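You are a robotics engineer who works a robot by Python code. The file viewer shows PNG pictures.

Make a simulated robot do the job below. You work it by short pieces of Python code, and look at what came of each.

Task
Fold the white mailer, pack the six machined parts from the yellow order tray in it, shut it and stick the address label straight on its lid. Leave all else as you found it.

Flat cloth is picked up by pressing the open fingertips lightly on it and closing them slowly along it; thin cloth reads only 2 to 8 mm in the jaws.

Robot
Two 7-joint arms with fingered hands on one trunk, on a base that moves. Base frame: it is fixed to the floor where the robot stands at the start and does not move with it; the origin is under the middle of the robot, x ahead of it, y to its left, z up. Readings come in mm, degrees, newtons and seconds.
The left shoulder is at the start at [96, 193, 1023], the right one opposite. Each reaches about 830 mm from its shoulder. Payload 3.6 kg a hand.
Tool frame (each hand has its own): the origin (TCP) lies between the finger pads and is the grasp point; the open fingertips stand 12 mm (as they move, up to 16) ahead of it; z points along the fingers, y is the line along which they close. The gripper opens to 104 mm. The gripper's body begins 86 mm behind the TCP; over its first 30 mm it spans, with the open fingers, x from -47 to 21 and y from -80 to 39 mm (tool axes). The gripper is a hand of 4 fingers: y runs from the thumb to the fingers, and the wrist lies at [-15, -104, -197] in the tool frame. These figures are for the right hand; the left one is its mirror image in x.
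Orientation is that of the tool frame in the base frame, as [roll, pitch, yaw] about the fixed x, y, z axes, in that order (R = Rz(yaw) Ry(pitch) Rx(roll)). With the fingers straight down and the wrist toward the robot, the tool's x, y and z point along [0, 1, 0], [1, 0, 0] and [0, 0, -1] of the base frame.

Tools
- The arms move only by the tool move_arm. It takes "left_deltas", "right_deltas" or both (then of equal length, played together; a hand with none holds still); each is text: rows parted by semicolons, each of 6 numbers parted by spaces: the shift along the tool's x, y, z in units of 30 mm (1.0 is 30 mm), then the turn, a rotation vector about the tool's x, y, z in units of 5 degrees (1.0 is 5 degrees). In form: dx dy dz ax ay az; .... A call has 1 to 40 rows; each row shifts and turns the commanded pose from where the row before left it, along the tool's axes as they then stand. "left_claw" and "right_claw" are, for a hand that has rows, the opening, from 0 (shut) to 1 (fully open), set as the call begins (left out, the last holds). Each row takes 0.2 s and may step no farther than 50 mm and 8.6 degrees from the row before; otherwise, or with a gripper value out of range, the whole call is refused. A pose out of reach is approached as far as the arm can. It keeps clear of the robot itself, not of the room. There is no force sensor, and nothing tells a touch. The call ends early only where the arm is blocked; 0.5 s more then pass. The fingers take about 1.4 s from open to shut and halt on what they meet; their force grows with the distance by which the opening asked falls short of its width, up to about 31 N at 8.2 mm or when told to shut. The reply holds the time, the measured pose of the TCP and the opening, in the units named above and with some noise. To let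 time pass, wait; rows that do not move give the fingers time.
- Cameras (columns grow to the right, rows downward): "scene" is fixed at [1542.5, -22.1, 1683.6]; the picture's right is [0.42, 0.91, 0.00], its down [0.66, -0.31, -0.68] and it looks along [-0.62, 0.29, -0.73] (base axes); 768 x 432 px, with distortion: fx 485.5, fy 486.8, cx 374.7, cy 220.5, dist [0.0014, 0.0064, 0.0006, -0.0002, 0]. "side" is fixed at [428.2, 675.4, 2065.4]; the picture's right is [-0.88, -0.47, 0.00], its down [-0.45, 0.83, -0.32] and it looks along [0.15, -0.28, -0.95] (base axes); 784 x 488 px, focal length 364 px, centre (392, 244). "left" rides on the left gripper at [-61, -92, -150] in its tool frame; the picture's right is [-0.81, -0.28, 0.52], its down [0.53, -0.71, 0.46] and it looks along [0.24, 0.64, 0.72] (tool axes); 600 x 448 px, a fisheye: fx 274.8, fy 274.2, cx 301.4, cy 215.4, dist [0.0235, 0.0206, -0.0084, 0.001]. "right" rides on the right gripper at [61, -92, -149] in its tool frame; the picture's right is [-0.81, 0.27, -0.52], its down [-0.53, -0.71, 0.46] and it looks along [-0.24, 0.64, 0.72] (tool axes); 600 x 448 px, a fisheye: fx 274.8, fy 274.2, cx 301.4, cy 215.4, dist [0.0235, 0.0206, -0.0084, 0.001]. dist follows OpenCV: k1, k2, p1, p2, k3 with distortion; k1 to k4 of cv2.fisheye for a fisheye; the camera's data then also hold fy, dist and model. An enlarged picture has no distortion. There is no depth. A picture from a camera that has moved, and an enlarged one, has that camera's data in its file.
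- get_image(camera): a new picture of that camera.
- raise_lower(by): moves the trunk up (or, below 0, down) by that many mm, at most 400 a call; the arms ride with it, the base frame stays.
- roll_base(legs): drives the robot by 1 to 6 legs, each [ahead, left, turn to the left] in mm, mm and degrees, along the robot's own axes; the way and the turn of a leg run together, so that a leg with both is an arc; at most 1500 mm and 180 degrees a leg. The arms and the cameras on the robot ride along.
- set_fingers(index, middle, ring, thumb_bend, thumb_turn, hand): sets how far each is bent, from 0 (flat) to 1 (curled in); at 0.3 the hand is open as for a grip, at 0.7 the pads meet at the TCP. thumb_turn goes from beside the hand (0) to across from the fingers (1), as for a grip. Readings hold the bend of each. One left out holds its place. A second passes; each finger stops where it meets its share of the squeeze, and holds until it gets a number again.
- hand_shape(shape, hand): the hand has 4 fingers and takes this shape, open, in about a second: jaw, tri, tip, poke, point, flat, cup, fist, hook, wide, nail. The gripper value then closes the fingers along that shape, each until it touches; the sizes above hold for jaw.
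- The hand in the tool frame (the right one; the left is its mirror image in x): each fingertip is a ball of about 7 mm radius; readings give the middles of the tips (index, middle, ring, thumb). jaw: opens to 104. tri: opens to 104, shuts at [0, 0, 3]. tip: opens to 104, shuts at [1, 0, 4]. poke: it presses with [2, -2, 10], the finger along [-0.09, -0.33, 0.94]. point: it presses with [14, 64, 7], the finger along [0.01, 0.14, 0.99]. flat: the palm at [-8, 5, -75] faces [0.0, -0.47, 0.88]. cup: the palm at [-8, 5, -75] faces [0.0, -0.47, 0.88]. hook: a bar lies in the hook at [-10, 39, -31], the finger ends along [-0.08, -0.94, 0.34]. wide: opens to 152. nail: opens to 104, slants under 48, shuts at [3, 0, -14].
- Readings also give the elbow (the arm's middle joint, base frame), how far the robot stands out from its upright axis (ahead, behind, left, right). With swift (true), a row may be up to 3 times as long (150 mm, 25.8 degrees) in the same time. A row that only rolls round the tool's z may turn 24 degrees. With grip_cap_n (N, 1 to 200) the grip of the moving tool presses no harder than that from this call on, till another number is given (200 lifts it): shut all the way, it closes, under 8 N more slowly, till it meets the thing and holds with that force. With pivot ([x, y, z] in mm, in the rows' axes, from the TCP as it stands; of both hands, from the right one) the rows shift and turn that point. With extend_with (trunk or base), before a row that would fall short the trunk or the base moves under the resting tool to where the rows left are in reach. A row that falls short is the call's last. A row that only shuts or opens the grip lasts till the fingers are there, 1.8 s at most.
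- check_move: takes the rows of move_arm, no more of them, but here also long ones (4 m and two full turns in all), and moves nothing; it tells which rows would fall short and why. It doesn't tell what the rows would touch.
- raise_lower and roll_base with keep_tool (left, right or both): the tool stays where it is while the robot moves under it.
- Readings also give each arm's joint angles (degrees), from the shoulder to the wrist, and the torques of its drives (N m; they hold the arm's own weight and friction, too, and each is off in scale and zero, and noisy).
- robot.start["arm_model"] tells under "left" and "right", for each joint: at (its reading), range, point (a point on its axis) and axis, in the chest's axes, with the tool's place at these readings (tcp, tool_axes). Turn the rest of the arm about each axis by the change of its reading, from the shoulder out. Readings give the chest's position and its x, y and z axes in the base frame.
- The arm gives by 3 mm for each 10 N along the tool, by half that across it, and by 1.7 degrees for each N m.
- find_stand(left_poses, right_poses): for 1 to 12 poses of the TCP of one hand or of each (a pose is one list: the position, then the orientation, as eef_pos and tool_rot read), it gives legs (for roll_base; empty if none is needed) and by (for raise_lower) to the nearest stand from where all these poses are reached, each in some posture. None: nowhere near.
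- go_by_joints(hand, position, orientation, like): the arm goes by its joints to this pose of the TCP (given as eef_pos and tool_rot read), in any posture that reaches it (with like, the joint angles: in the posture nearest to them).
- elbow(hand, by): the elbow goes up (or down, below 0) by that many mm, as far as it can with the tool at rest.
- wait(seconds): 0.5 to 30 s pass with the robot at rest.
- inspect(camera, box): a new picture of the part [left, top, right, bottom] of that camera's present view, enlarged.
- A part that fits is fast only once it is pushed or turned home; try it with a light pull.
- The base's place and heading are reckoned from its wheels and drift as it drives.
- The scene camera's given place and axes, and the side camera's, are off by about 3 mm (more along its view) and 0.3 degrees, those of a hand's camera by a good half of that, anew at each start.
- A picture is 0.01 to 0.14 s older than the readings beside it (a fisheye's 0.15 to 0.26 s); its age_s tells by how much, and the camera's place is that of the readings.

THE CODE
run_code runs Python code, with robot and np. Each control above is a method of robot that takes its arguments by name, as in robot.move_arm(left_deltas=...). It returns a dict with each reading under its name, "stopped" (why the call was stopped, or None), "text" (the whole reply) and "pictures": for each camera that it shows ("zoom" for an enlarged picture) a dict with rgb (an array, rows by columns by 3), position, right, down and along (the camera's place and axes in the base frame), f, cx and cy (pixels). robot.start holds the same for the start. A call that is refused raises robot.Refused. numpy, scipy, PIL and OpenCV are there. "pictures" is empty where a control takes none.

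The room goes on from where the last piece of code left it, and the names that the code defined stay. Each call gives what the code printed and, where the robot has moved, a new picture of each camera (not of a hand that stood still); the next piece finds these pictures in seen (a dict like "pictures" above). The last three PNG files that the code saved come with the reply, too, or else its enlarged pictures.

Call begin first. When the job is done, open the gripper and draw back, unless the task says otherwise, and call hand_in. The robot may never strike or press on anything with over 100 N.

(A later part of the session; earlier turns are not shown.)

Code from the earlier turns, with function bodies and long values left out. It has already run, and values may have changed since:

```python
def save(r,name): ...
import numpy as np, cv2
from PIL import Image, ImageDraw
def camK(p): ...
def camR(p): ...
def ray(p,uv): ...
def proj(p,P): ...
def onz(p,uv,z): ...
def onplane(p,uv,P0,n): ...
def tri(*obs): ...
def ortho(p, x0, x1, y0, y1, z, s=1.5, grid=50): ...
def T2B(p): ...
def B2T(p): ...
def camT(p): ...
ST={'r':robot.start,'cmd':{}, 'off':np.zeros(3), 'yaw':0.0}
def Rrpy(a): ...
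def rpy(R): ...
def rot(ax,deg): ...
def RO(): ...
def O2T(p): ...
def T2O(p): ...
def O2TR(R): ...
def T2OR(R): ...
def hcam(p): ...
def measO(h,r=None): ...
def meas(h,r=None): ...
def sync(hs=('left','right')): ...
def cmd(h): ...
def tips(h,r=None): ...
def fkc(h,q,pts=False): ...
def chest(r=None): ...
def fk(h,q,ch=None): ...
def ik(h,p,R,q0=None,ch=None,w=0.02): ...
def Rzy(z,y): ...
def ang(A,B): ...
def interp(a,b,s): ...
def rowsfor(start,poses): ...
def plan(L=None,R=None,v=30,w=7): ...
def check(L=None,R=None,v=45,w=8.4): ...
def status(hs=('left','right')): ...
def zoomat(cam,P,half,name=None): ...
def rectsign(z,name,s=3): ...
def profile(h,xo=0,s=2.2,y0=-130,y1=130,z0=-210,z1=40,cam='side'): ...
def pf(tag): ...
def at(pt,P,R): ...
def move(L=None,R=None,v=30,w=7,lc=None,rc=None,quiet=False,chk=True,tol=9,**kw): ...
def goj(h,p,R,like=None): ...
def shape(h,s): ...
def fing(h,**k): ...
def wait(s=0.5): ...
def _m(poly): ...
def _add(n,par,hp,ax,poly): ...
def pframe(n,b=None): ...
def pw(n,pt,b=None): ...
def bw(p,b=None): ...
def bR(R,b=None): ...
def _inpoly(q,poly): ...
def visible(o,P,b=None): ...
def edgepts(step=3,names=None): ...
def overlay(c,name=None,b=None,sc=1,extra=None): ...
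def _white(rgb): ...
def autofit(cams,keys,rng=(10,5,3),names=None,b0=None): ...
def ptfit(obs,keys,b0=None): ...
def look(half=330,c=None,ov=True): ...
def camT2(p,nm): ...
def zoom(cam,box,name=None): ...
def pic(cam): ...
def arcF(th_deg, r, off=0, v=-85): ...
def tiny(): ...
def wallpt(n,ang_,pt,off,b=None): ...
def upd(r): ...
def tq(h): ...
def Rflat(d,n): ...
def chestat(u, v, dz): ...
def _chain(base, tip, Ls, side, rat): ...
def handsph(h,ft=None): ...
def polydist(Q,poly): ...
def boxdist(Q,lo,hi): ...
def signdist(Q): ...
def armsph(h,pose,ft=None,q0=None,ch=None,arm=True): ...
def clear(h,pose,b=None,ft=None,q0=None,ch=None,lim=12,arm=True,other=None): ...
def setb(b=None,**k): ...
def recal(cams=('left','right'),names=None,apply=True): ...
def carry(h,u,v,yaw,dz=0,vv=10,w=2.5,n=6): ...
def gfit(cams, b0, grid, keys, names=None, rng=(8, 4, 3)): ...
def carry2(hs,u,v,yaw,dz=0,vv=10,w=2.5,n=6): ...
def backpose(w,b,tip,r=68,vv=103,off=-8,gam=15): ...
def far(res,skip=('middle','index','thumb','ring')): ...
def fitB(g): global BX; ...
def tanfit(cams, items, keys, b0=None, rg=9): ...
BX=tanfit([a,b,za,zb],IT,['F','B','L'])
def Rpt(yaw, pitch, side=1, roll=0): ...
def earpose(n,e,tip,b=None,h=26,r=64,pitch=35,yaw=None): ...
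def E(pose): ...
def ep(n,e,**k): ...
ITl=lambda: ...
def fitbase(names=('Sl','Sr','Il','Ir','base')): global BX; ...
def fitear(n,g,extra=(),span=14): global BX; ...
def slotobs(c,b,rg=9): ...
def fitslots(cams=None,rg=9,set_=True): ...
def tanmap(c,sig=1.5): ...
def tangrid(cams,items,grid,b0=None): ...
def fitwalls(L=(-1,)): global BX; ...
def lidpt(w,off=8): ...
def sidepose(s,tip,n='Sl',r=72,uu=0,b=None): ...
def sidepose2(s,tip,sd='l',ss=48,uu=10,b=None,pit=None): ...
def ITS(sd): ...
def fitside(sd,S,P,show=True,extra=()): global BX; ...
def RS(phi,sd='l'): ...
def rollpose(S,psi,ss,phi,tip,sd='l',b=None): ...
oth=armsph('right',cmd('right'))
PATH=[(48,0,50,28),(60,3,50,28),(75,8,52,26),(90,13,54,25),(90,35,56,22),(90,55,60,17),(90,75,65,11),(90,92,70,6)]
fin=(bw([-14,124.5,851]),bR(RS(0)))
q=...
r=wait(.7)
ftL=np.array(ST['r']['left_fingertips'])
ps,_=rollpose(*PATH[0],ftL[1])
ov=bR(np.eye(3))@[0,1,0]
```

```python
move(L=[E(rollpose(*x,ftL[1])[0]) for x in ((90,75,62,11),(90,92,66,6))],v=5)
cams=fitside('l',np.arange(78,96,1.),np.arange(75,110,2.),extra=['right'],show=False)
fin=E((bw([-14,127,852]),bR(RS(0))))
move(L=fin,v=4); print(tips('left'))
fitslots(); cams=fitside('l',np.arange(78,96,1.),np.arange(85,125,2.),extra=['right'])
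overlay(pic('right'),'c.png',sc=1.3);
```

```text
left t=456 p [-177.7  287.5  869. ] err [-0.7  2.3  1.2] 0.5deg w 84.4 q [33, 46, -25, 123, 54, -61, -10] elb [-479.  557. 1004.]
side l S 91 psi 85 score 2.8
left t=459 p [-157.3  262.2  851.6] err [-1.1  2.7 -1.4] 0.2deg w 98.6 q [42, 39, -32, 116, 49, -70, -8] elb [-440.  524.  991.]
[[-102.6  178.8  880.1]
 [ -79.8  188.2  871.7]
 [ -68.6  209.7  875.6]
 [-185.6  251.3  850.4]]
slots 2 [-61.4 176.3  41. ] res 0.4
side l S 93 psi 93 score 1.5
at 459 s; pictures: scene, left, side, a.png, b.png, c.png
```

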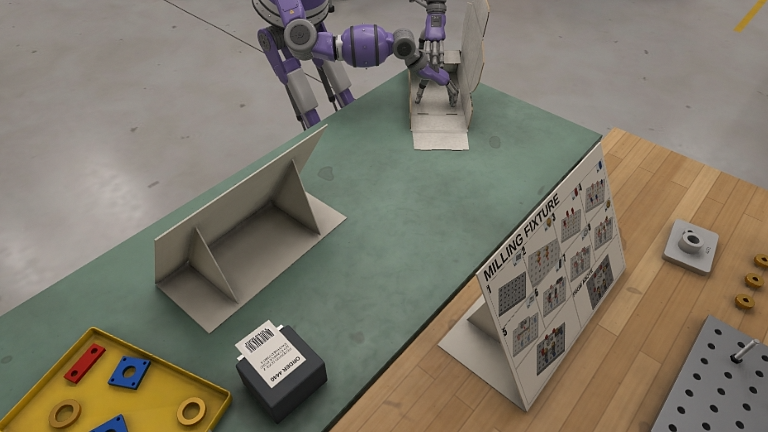

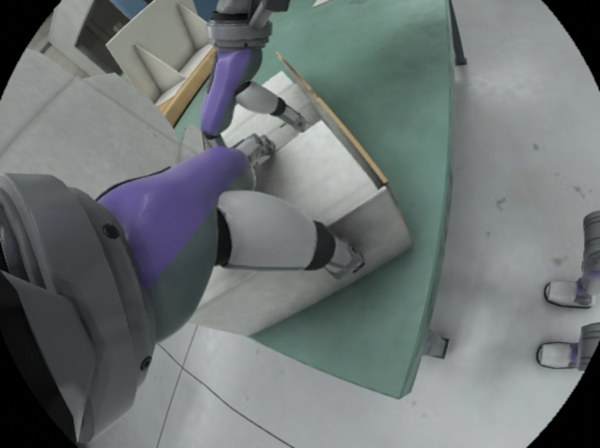

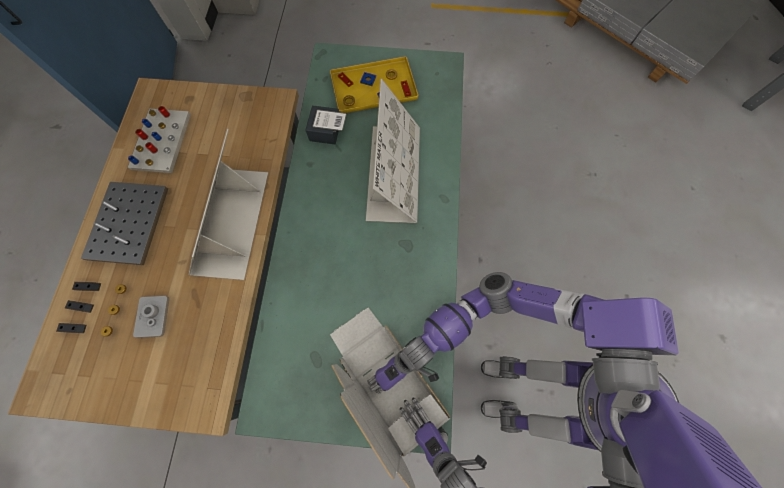

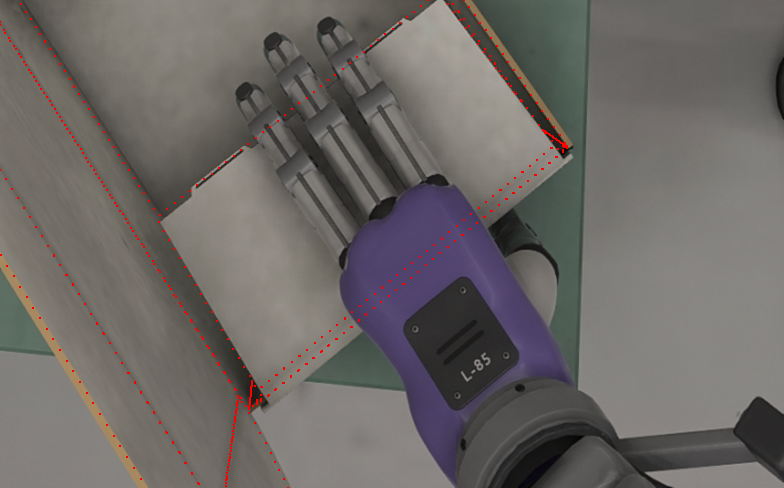

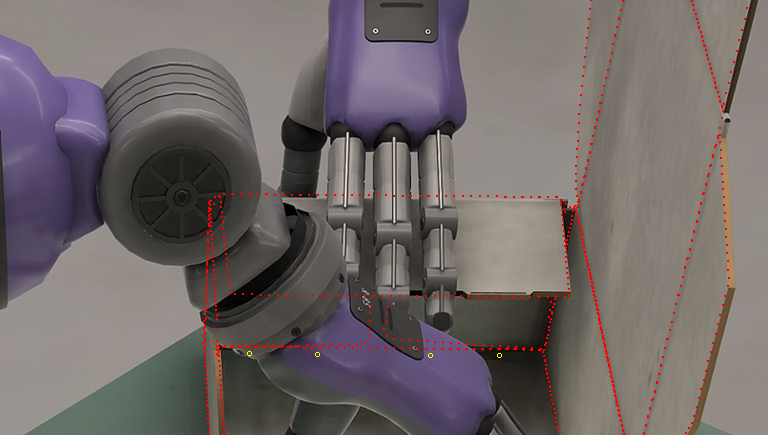

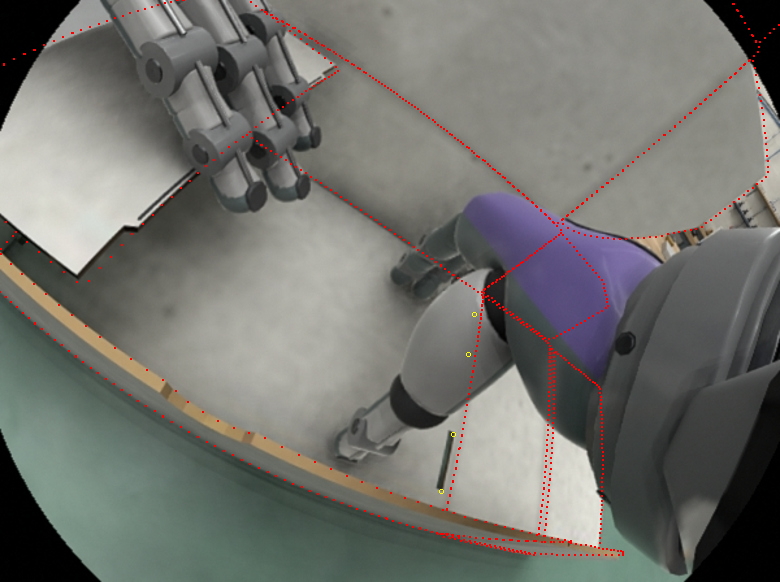

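```python
print(ST['r']['left_fingertips'],ST['r']['left_bend'])
ims=[]
for bd in (0.12,0.22,0.32,0.42):
    r=fing('left',index=bd,middle=bd,ring=bd); r=wait(.5); print(bd,r['left_fingertips'],r['left_bend'])
    ims.append(zoomat('right',bw([0,85,850]),85)['rgb'][::1,::1])
Image.fromarray(cv2.resize(np.vstack([np.hstack(ims[:2]),np.hstack(ims[2:])]),None,fx=.7,fy=.7,interpolation=cv2.INTER_AREA)).save('a.png')
zoomat('side',bw([0,110,880]),120,'b.png');
```

```text
[[-13.0, 98.9, -28.5], [10.3, 106.7, -20.1], [32.9, 97.8, -23.9], [-28.5, -10.2, 1.2]] [0.0, 0.0, 0.0, 0.8, 0.62]
0.12 [[-8.3, 88.3, -14.7], [10.9, 89.0, -6.2], [31.0, 85.0, -12.3], [-39.2, -16.3, -1.1]] [0.08, 0.12, 0.11, 0.33, 0.54]
0.22 [[-8.1, 81.4, -10.3], [11.2, 73.9, 0.3], [28.6, 73.1, -4.6], [-38.3, -18.9, 1.1]] [0.14, 0.22, 0.2, 0.77, 0.77]
0.32 [[-6.8, 72.8, -3.8], [11.0, 64.1, 3.9], [28.3, 63.6, -2.9], [-38.6, -22.9, 1.4]] [0.2, 0.27, 0.28, 0.69, 0.77]
0.42 [[-6.6, 68.9, -2.1], [11.1, 56.5, 4.3], [29.0, 59.5, -3.0], [-39.2, -25.3, 1.1]] [0.22, 0.31, 0.3, 0.35, 0.76]
at 466 s; pictures: scene, left, side, a.png, b.png
```

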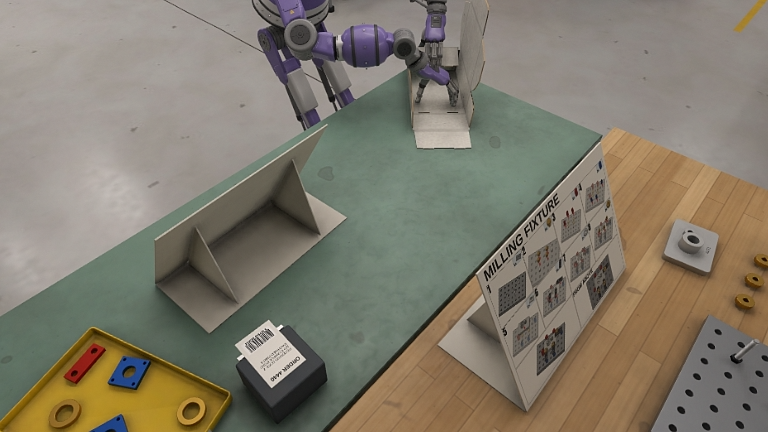

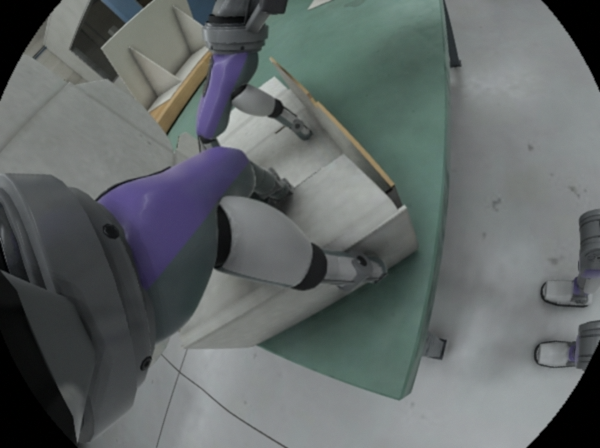

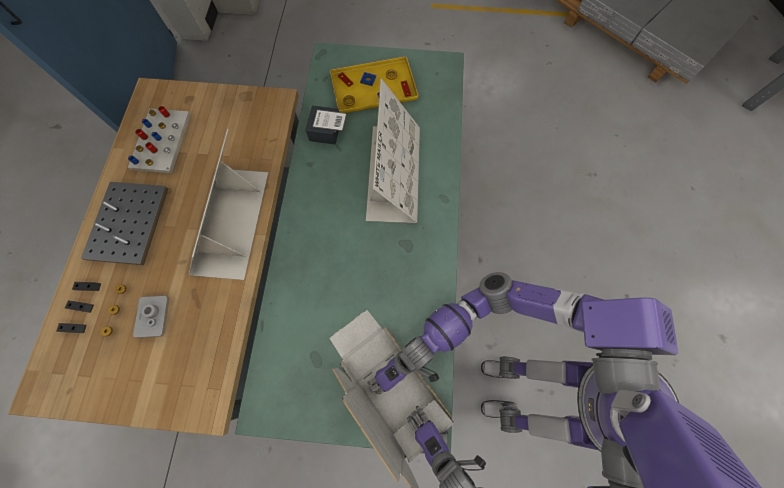

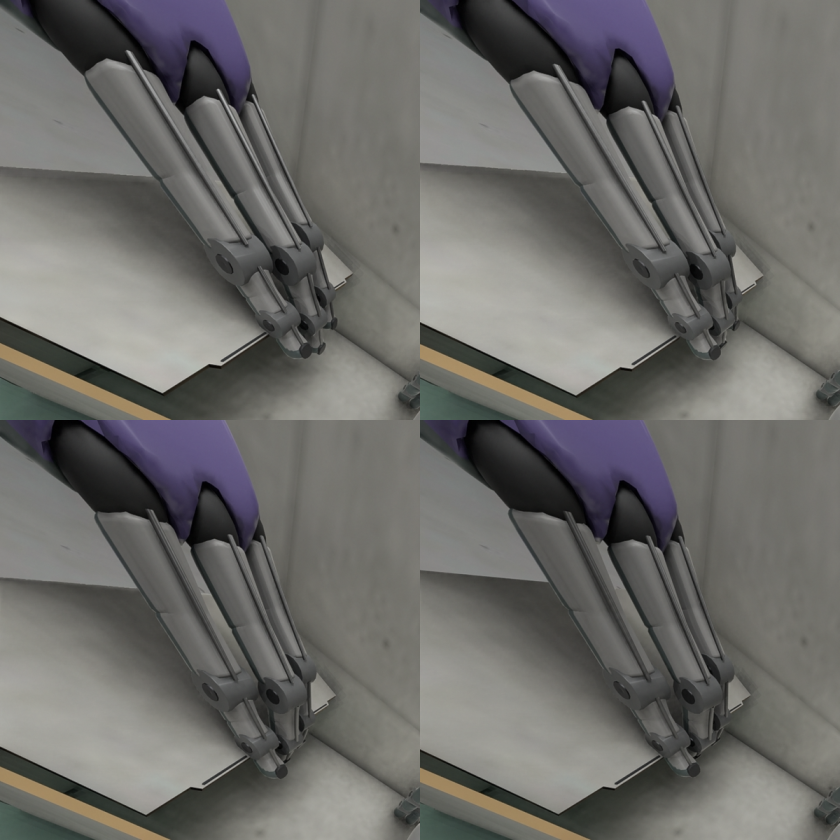

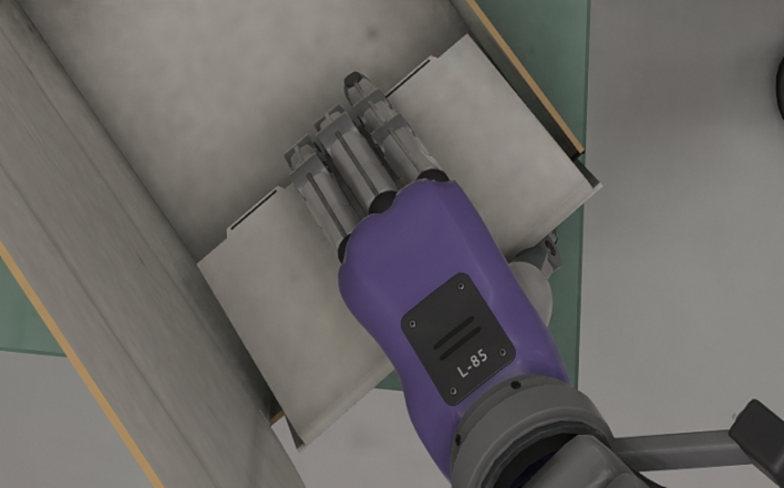

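```python
r=fing('left',index=0,middle=0,ring=0); r=wait(.8); print(r['left_fingertips'])
move(L=[E(rollpose(*x,ftL[1])[0]) for x in ((90,92,64,6),(88,72,58,11),(80,55,56,17),(68,45,55,22),(55,38,55,25),(42,30,55,28))],v=6)
BX.update(Sl=55,Tl=22,Il=22)
BX=gfit([zoomat('side',bw([0,-60,830]),260),zoomat('scene',bw([0,-60,830]),200)],BX,dict(u=BX['u']+np.arange(-9,10,3),v=BX['v']+np.arange(-9,10,3),yaw=BX['yaw']+np.arange(-4,4.1,1)),['u','v','yaw'],names=['Sr','Ir'])
fitslots(); fitwalls(); fitear('Fl',90); fitear('Bl',90)
cams=fitside('l',np.arange(45,75,1.),np.arange(25,70,2.),extra=['left'])
```

```text
[[-14.4, 96.1, -23.6], [12.2, 105.6, -18.5], [34.3, 97.0, -24.6], [-39.0, -25.8, 2.0]]
left t=476 p [-272.2  395.4  846.4] err [-1.5  2.3 -0.3] 0.4deg w 111.6 q [-19, 48, 16, 118, 111, -38, -78] elb [-654.  573. 1051.]
fit {'u': -65.8, 'v': 181.3, 'yaw': 42.5} n 156 med 0.3
slots 2 [-65.7 181.5  42.5] res 0.2
{'F': 89.0, 'B': 86.7, 'L': -0.5}
Fl 90.0
Bl 91.0
side l S 72 psi 63 score 2.0
at 476 s; pictures: scene, left, side, a.png, b.png
```

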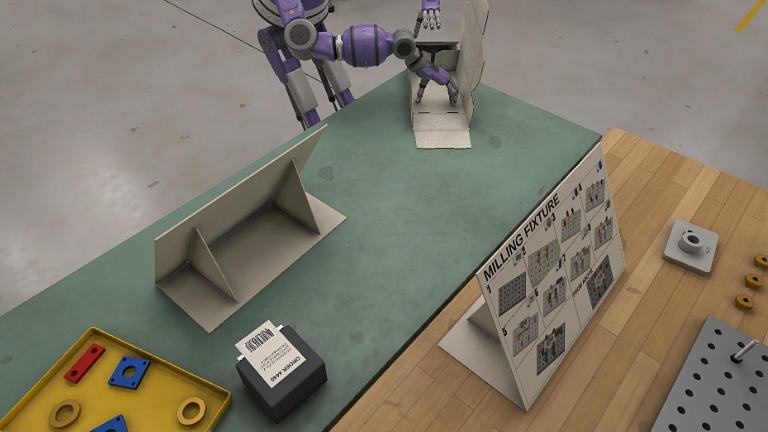

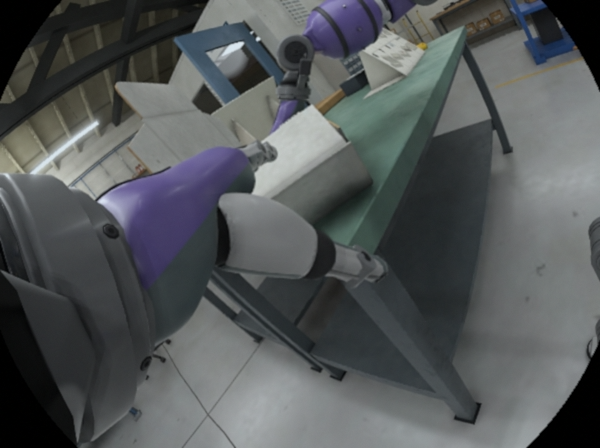

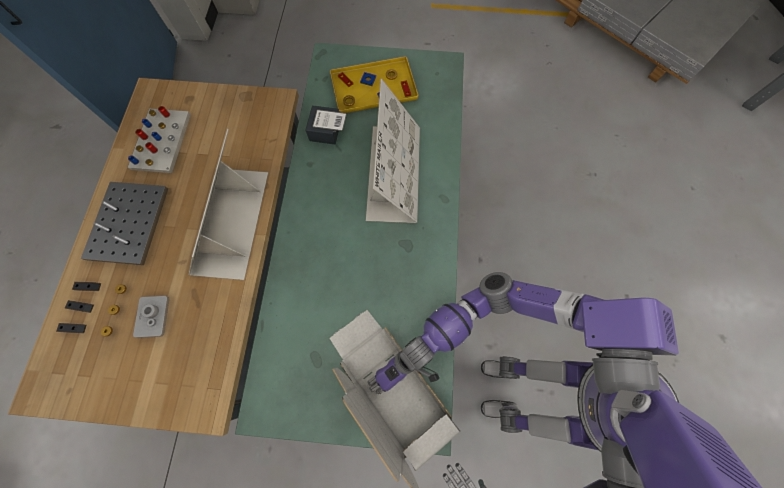

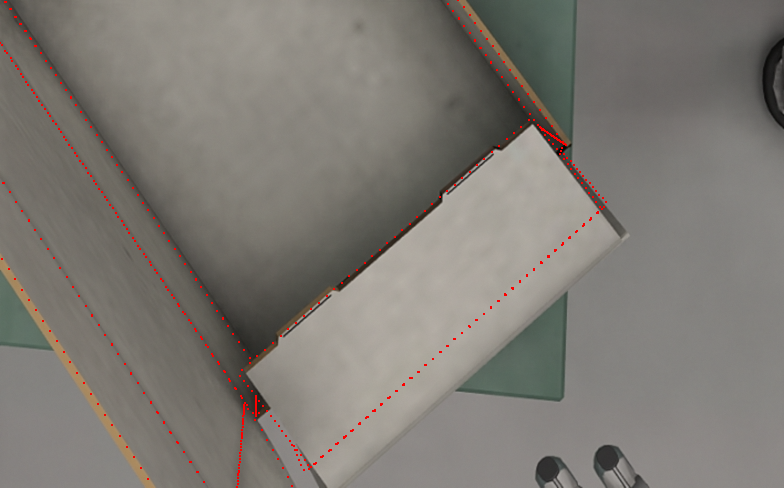

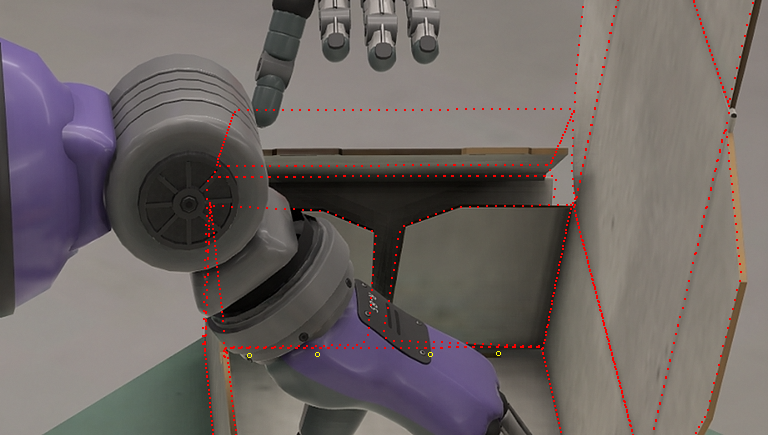

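```python
shape('left','jaw')
cams=fitside('l',np.arange(48,68,1.),np.arange(76,110,2.),extra=['left'])
def jawft(h,sep):
    sg=1 if h=='right' else -1; a=sep/2; z=4+3*np.sin(np.pi*(sep-14)/104)
    return np.array([[6*sg,a,z-1],[-11*sg,a,z],[-28*sg,a,z-4],[0,-a,z-2]])
def jawpose(S,psi,rt,ss,sd='l',gap=0,tg=0,b=None,uu=-11):
    sg=1 if sd=='l' else -1; b=b or BX; bb=setb(b,**{'S'+sd:S,'T'+sd:psi/2,'I'+sd:psi/2})
    T=pw('S'+sd,(uu,sg*(127.8+rt),-9-tg),bb); F=pw('I'+sd,(uu,sg*(216+ss),-9-gap),bb)
    y=F-T; sep=np.linalg.norm(y); y/=sep; x=bR(np.eye(3),b)[:,0]*sg; R=np.c_[x,y,np.cross(x,y)]
    return ((T+F)/2-R[:,2]*5,R),sep,bb
oth=armsph('right',cmd('right')); q=ST['r']['left_joint angles']
JP=[(57,91,58,54,10,14),(57,91,58,54,3,0),(74,91,58,54,3,0),(90,93,58,54,2,0),(90,110,56,54,0,0),(90,125,52,54,0,0),(90,140,46,54,0,0),(90,155,38,54,0,0),(90,168,32,54,0,0),(90,180,29,54,0,0)]
for S,psi,rt,ss,gap,tg in JP:
    ps,sep,bb=jawpose(S,psi,rt,ss,gap=gap,tg=tg); res,q,er=clear('left',ps,b=bb,ft=jawft('left',sep),q0=q,lim=6,other=oth)
    print(S,psi,'sep %.0f'%sep,'phi %.0f'%np.degrees(np.arcsin(ps[1][2,1])),q.round(),round(er),res)
```

```text
side l S 58 psi 92 score 3.3
57 91 sep 94 phi 62 [   5.   19.    7.  102.  125.  -53. -103.] 0 {}
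57 91 sep 78 phi 63 [   6.   18.    7.  102.  125.  -52. -103.] 0 {'thumbtip-Sl': 1, 'indextip-Il': 4, 'middletip-Il': 3}
74 91 sep 78 phi 46 [  9.  27.  -1. 113.  96. -39. -70.] 0 {'thumbtip-Sl': 1, 'indextip-Il': 4, 'middletip-Il': 3}
90 93 sep 77 phi 28 [ 20.  24.  -5. 119.  61. -55. -37.] 0 {'thumbtip-Fl': 5, 'thumbtip-Sl': 1, 'indextip-Il': 3, 'middletip-Il': 2, 'ringtip-Il': 6}
90 110 sep 71 phi 16 [ 27.  24. -10. 119.  49. -68. -26.] 0 {'thumbtip-Fl': 5, 'thumb-Sl': 5, 'thumbtip-Sl': 1, 'thumb-Tl': 6, 'indextip-Il': 1, 'middletip-Il': 0, 'ringtip-Il': 4}
90 125 sep 65 phi 8 [ 32.  23. -14. 117.  45. -75. -22.] 0 {'thumbtip-Fl': 5, 'thumb-Sl': 5, 'thumbtip-Sl': 1, 'indextip-Il': 1, 'middletip-Il': 0, 'ringtip-Il': 3}
90 140 sep 57 phi 2 [ 34.  23. -16. 115.  42. -80. -19.] 0 {'thumbtip-Fl': 5, 'thumb-Sl': 4, 'thumbtip-Sl': 1, 'thumb-Tl': 5, 'indextip-Il': 1, 'middletip-Il': 0, 'ringtip-Il': 3}
90 155 sep 46 phi -0 [ 35.  23. -17. 114.  41. -81. -19.] 0 {'thumbtip-Fl': 5, 'thumbtip-Sl': 1, 'indextip-Il': 1, 'middletip-Il': 1, 'ringtip-Il': 2}
90 168 sep 35 phi -1 [ 34.  23. -17. 114.  41. -81. -19.] 0 {'thumbtip-Fl': 5, 'thumbtip-Sl': 1, 'indextip-Il': 1, 'middletip-Il': 1, 'ringtip-Il': 2}
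90 180 sep 25 phi -3 [ 35.  24. -18. 114.  40. -83. -19.] 0 {'indextip-Fl': 3, 'middletip-Fl': 4, 'thumbtip-Fl': 5, 'middletip-Bl': 3, 'ringtip-Bl': 2, 'thumbtip-Sl': 1, 'index-Il': 5, 'indextip-Il': 1, 'middletip-Il': 1, 'ringtip-Il': 1}
at 477 s; pictures: scene, left, side, a.png, b.png
```

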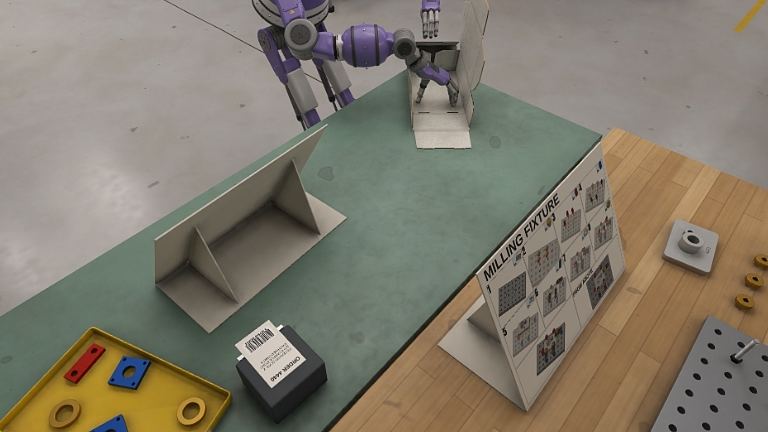

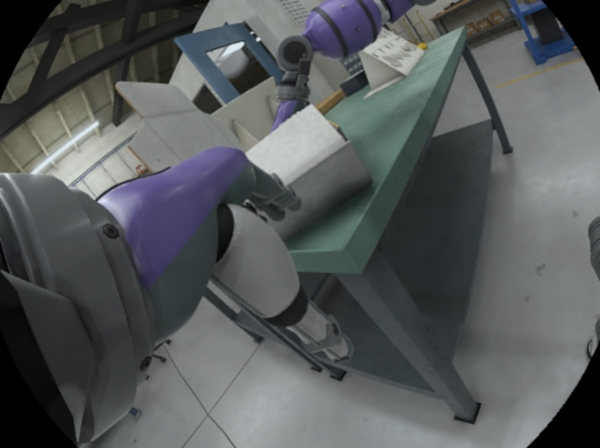

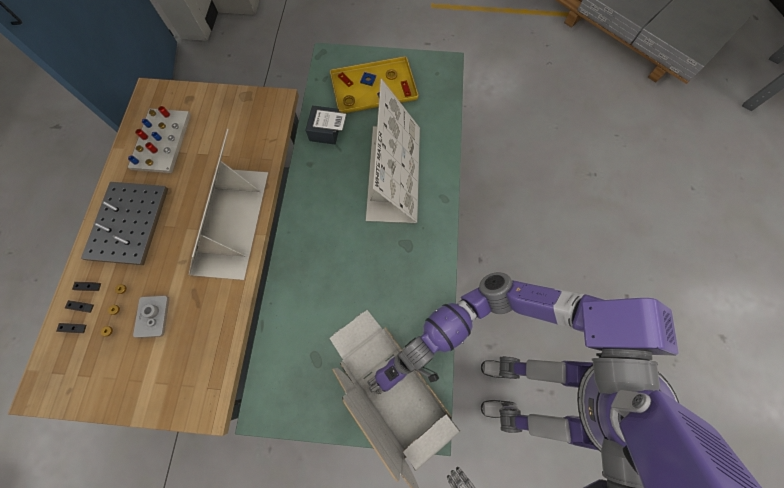

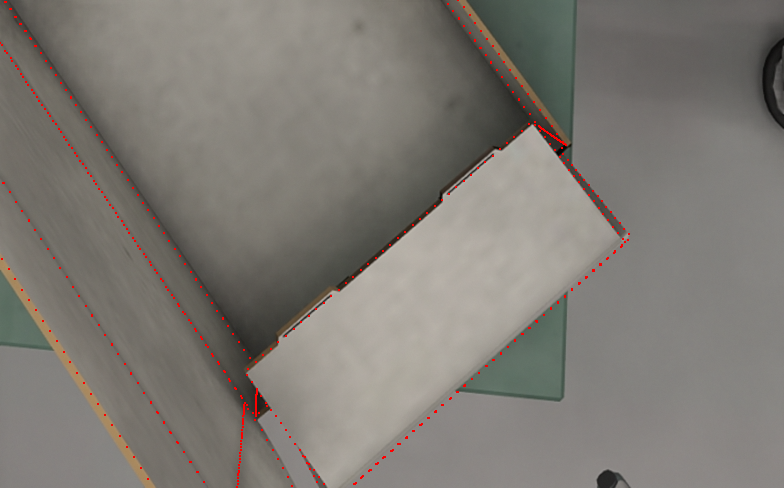

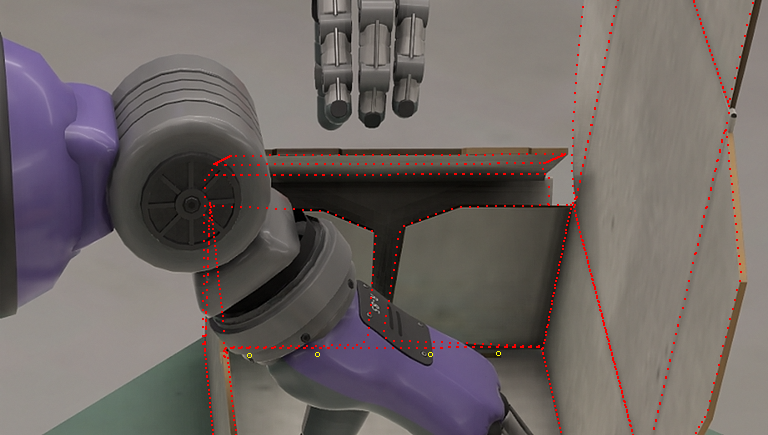

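```python
eb=np.array([1,-2.8,0.3])
def jstep(x,sd='l',h='left',v=5,claw=True):
    S,psi,rt,ss,gap,tg=x; ps,sep,bb=jawpose(S,psi,rt,ss,sd,gap=gap,tg=tg)
    kw={h[0].upper():E(ps)}
    if claw: kw[h[0]+'c']=float(np.clip((sep-14)/104,0,1))
    move(**kw,v=v,w=4,quiet=True,tol=12); ft=np.array(ST['r'][h+'_fingertips'])
    print(S,psi,'sep %.0f'%sep,'err',meas(h)[0]-ps[0],'tips y',ft[:,1],'thumb x',ft[3,0],tq(h)[4:])
ps,sep,bb=jawpose(58,90,58,54,gap=10,tg=12)
move(L=(ps[0]-ps[1][:,2]*60,ps[1]),lc=(sep-14)/104,v=15,quiet=True)
jstep((58,90,58,54,10,12),v=10,claw=False)
for x in [(58,90,58,54,3,2),(74,90,58,54,3,0),(89,92,58,54,2,0),(90,108,56,54,0,0),(90,124,52,54,0,0)]: jstep(x)
fitslots(); cams=fitside('l',np.arange(78,96,1.),np.arange(100,140,2.),extra=['right'])
overlay(pic('right'),'c.png',sc=1.3);
```

```text
58 90 sep 93 err [-0.3 -0.9 -1.4] tips y [ 46.   47.   47.6 -47.4] thumb x -0.6 [ 0.6 -0.3  0.1]
58 90 sep 80 err [ 0.6  0.7 -0.5] tips y [ 40.3  40.2  41.  -39.2] thumb x 0.8 [ 0.7 -0.3  0. ]
74 90 sep 79 err [ 0.6 -0.6  0.4] tips y [ 39.4  40.2  39.3 -41.7] thumb x 0.0 [0.5 0.2 0.1]
89 92 sep 78 err [-0.8 -0.8  0.1] tips y [ 36.2  38.3  34.2 -38.9] thumb x 0.9 [0.3 1.1 0.1]
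90 108 sep 72 err [-1.2 -0.   0.1] tips y [ 36.2  36.6  36.7 -36.9] thumb x 0.1 [ 0.1  0.7 -0. ]
90 124 sep 65 err [-1.3  1.   0.8] tips y [ 29.7  31.   27.5 -31.3] thumb x -0.5 [0.1 0.8 0.1]
slots 2 [-65.7 181.5  42.5] res 0.4
side l S 92 psi 124 score 1.3
at 487 s; pictures: scene, left, side, a.png, b.png, c.png
```

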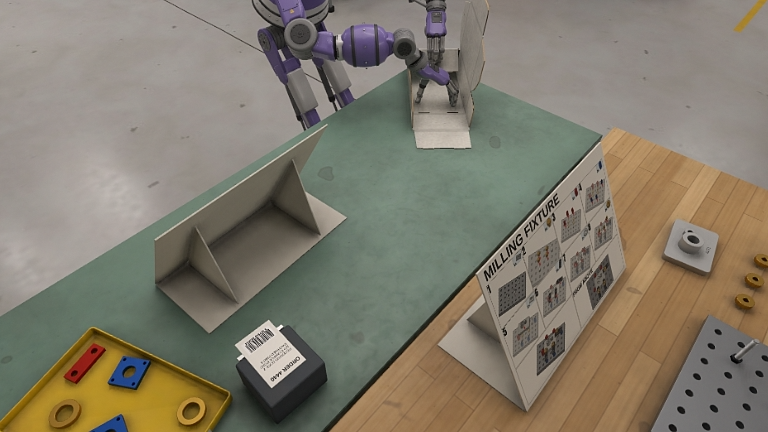

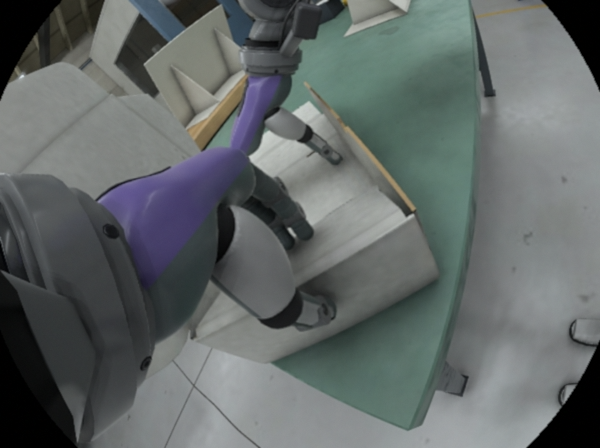

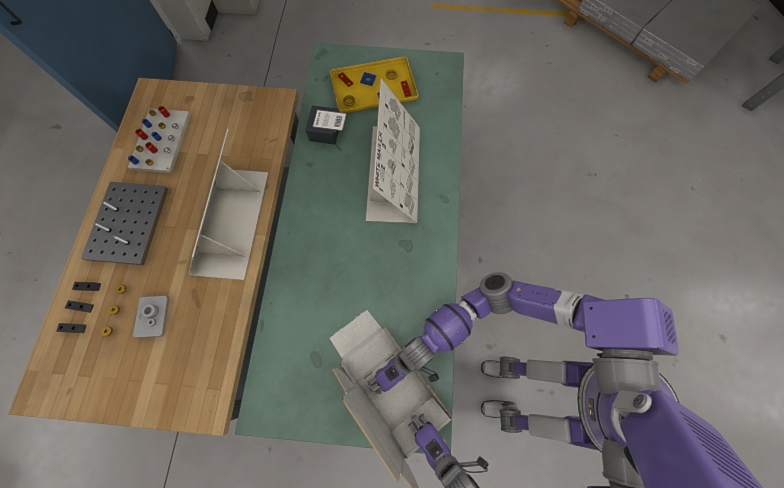

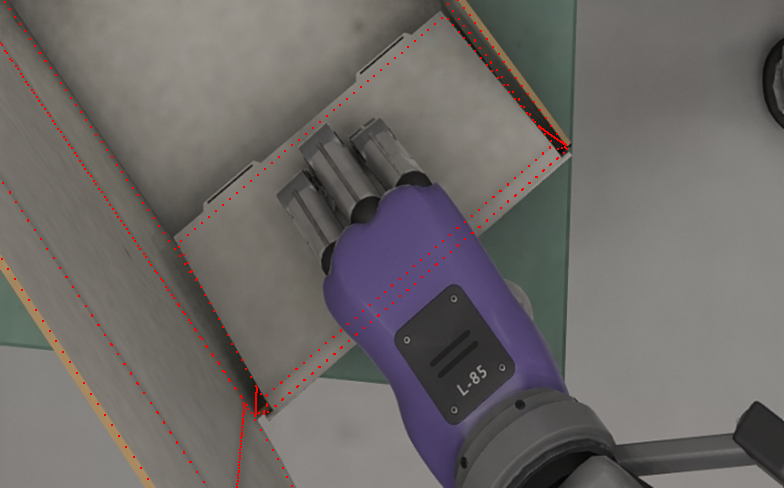

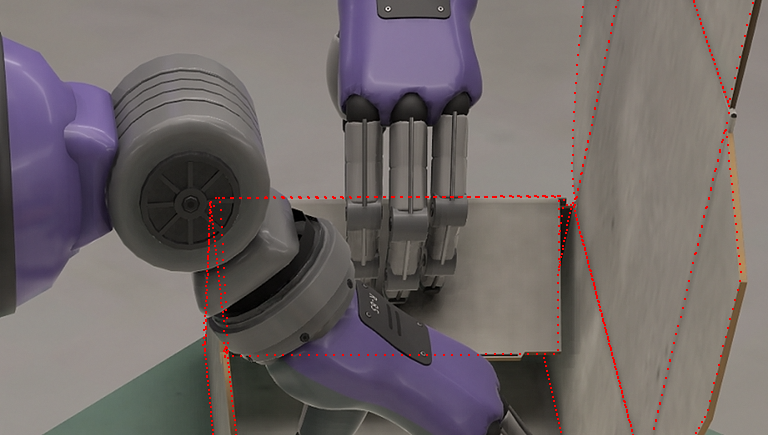

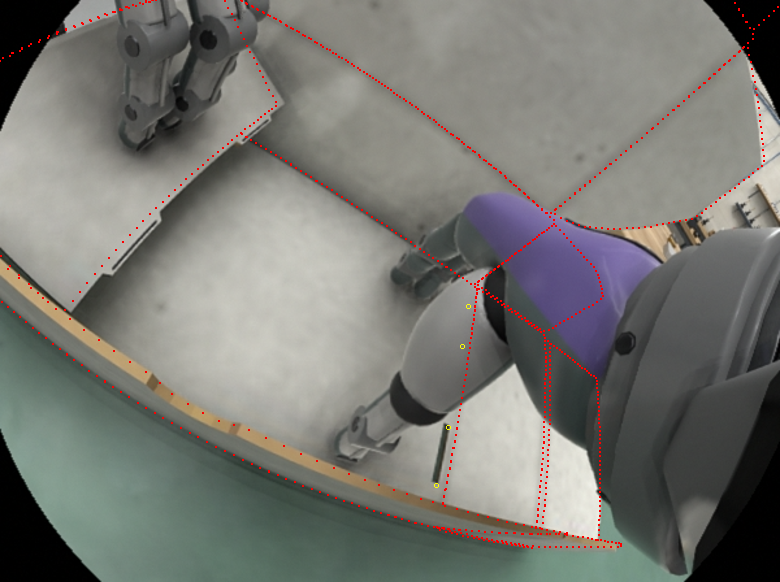

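```python
for x in [(90,135,48,54,0,0),(90,146,43,54,0,0),(90,157,37,54,0,0),(90,166,33,54,0,0)]: jstep(x,v=4)
fitslots(); BX.update(Sl=90,Tl=83,Il=83)
zoomat('right',bw([0,110,825]),75,'a.png'); zoomat('side',bw([0,110,850]),110,'b.png');
```

```text
90 135 sep 60 err [ 0.6  0.1 -0.1] tips y [ 29.7  29.5  25.3 -31.3] thumb x -0.5 [-0.2  0.6  0. ]
90 146 sep 53 err [0.6 0.8 0.9] tips y [ 24.6  24.7  22.5 -26.5] thumb x -0.7 [-0.   0.9  0. ]
90 157 sep 45 err [-2.7  2.2  1. ] tips y [ 17.1  18.4  16.8 -18.3] thumb x -0.3 [-0.1  1.3  0.1]
90 166 sep 37 err [0.  0.8 4.8] tips y [ 16.2  16.6  15.3 -17.1] thumb x 0.0 [-0.2  0.1 -0. ]
slots 3 [-61.7 185.4  39.6] res 4.3
at 491 s; pictures: scene, left, side, a.png, b.png
```

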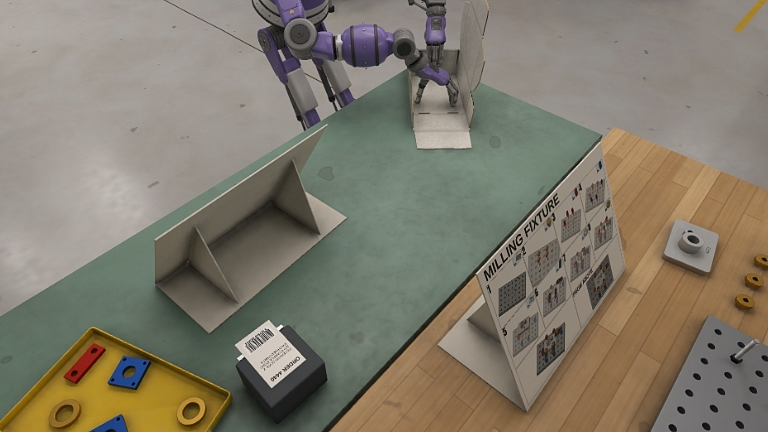

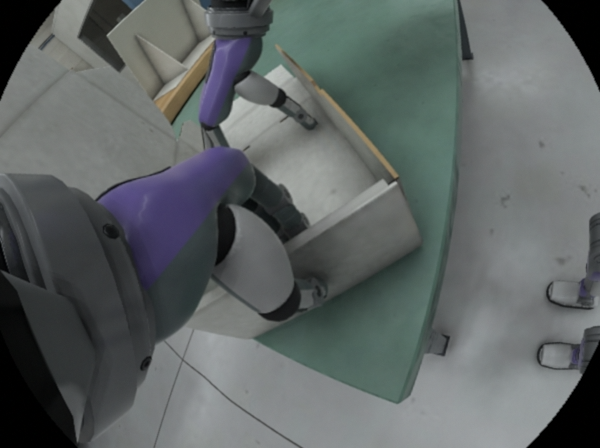

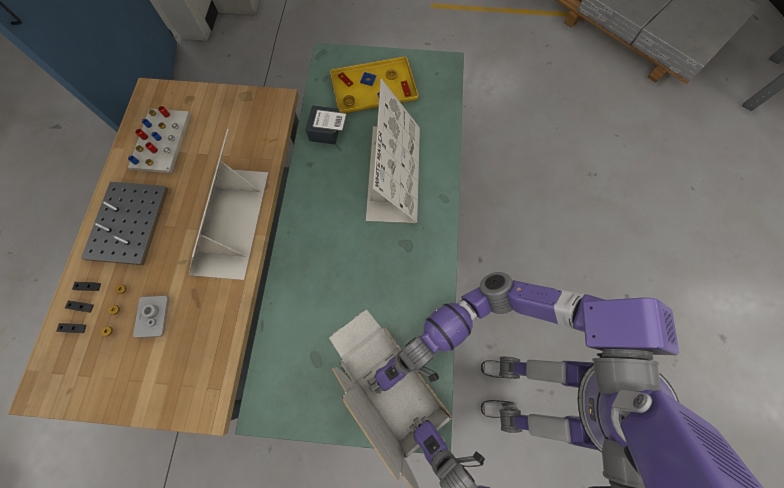

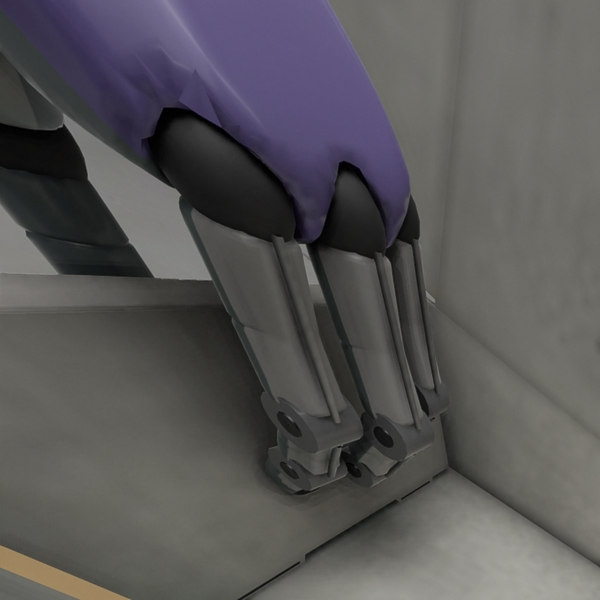

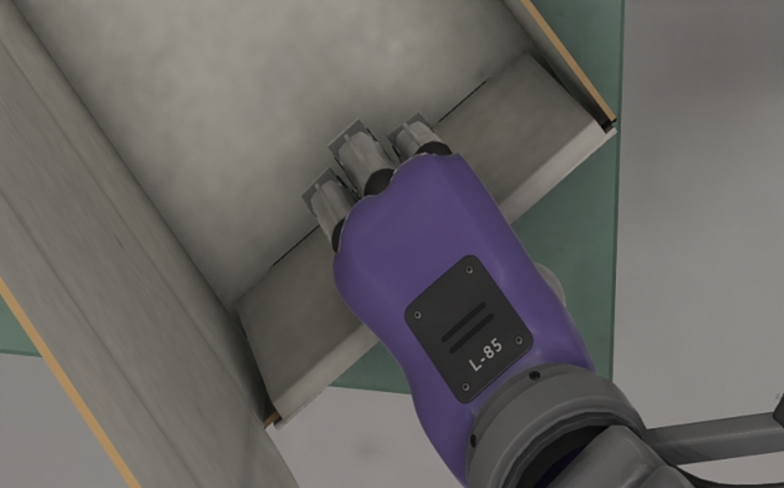

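```python
BX.update(u=-65.7,v=181.5,yaw=42.5)
ps,sep,bb=jawpose(90,180,33,50); print(ps[0],cmd('left')[0],meas('left')[0])
move(L=E(ps),v=3,lc=0.0,tol=12); wait(1); r=ST['r']; print(r['left_fingertips'],r['left_grip_width'])
zoomat('right',bw([0,120,820]),75,'a.png'); zoomat('side',bw([0,110,850]),110,'b.png');
```

```text
[-157.8  265.7  840.3] [-152.5  258.4  840.9] [-153.5  262.   845.4]
left t=492 p [-155.4  263.   843.9] err [1.4 0.1 3.3] 1.1deg w 19.9 q [44, 39, -35, 115, 48, -70, -5] elb [-426.  524.  990.]
[[-5.5, 16.2, 3.5], [10.2, 17.0, 1.7], [27.0, 15.3, -0.5], [0.4, -14.5, 1.5]] 19.7
at 493 s; pictures: scene, left, side, a.png, b.png
```

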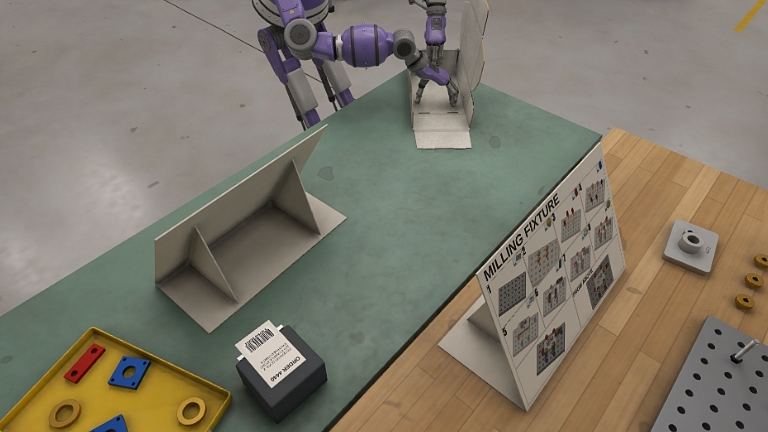

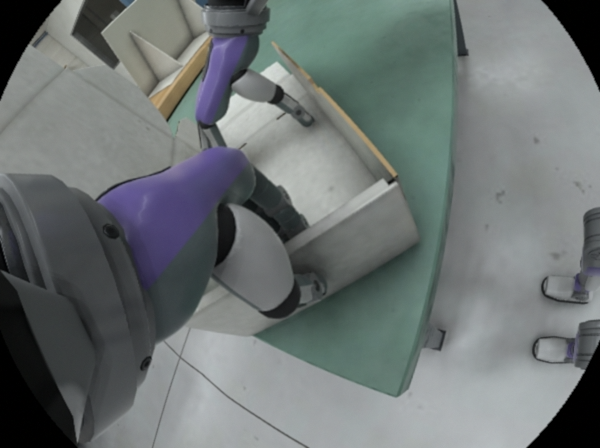

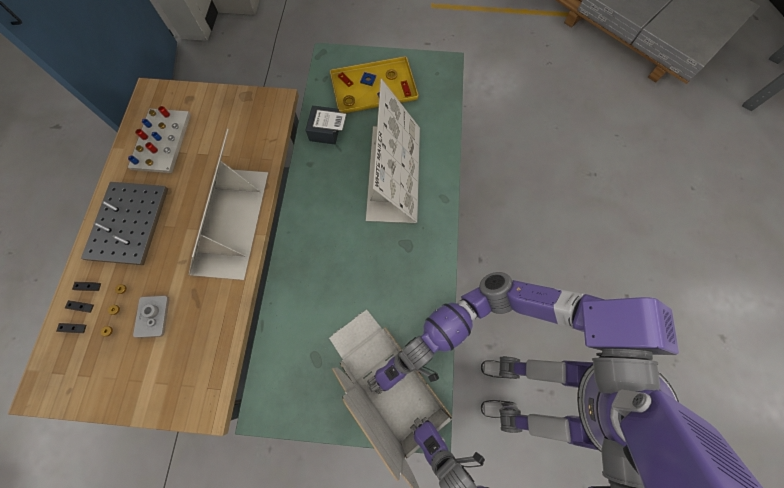

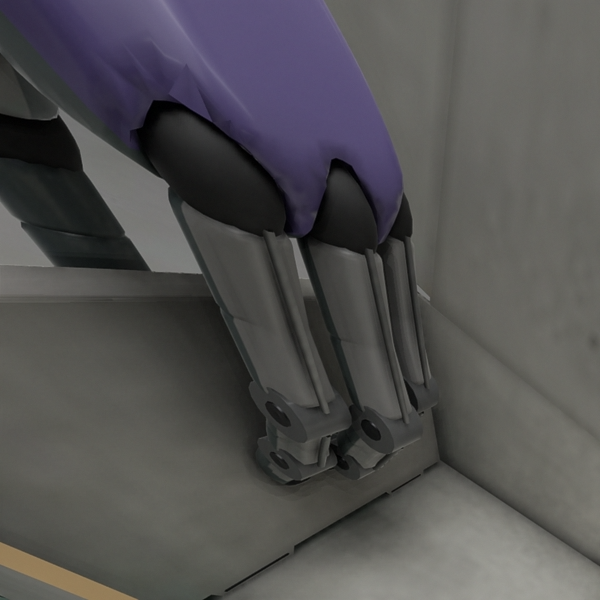

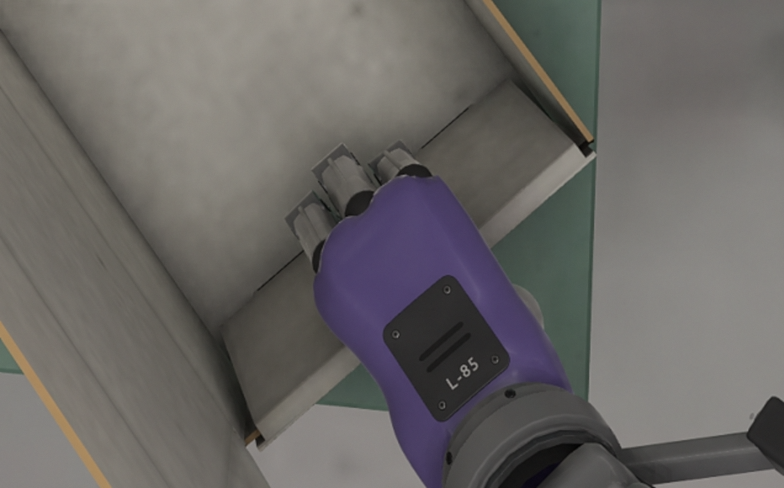

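```python
z1=zoomat('right',bw([45,108,806]),30); z2=zoomat('right',bw([-40,108,806]),30); z3=zoomat('left',bw([-80,125,878]),25); z4=zoomat('side',bw([-60,120,860]),40)
Image.fromarray(np.vstack([np.hstack([z1['rgb'],z2['rgb']]),np.hstack([z3['rgb'],cv2.resize(z4['rgb'][:,148:636],(600,600))])])).save('a.png')
def boxortho(c,u0,u1,v0,v1,z=803,s=4,grid=10):
    q=dict(c); Rz=rot('z',-BX['yaw']); q['position']=Rz@(c['position']-[BX['u'],BX['v'],0])
    for k in ('right','down','along'): q[k]=Rz@c[k]
    return ortho(q,u0,u1,v0,v1,z,s,grid)
boxortho(zoomat('right',bw([0,110,806]),95),-90,90,80,140,s=5,grid=20).rotate(90,expand=True).save('b.png')
print(tq('left'))
```

```text
[ 6.4  7.1  2.5  1.  -0.1 -1.6 -0. ]
at 493 s; pictures: a.png, b.png
```

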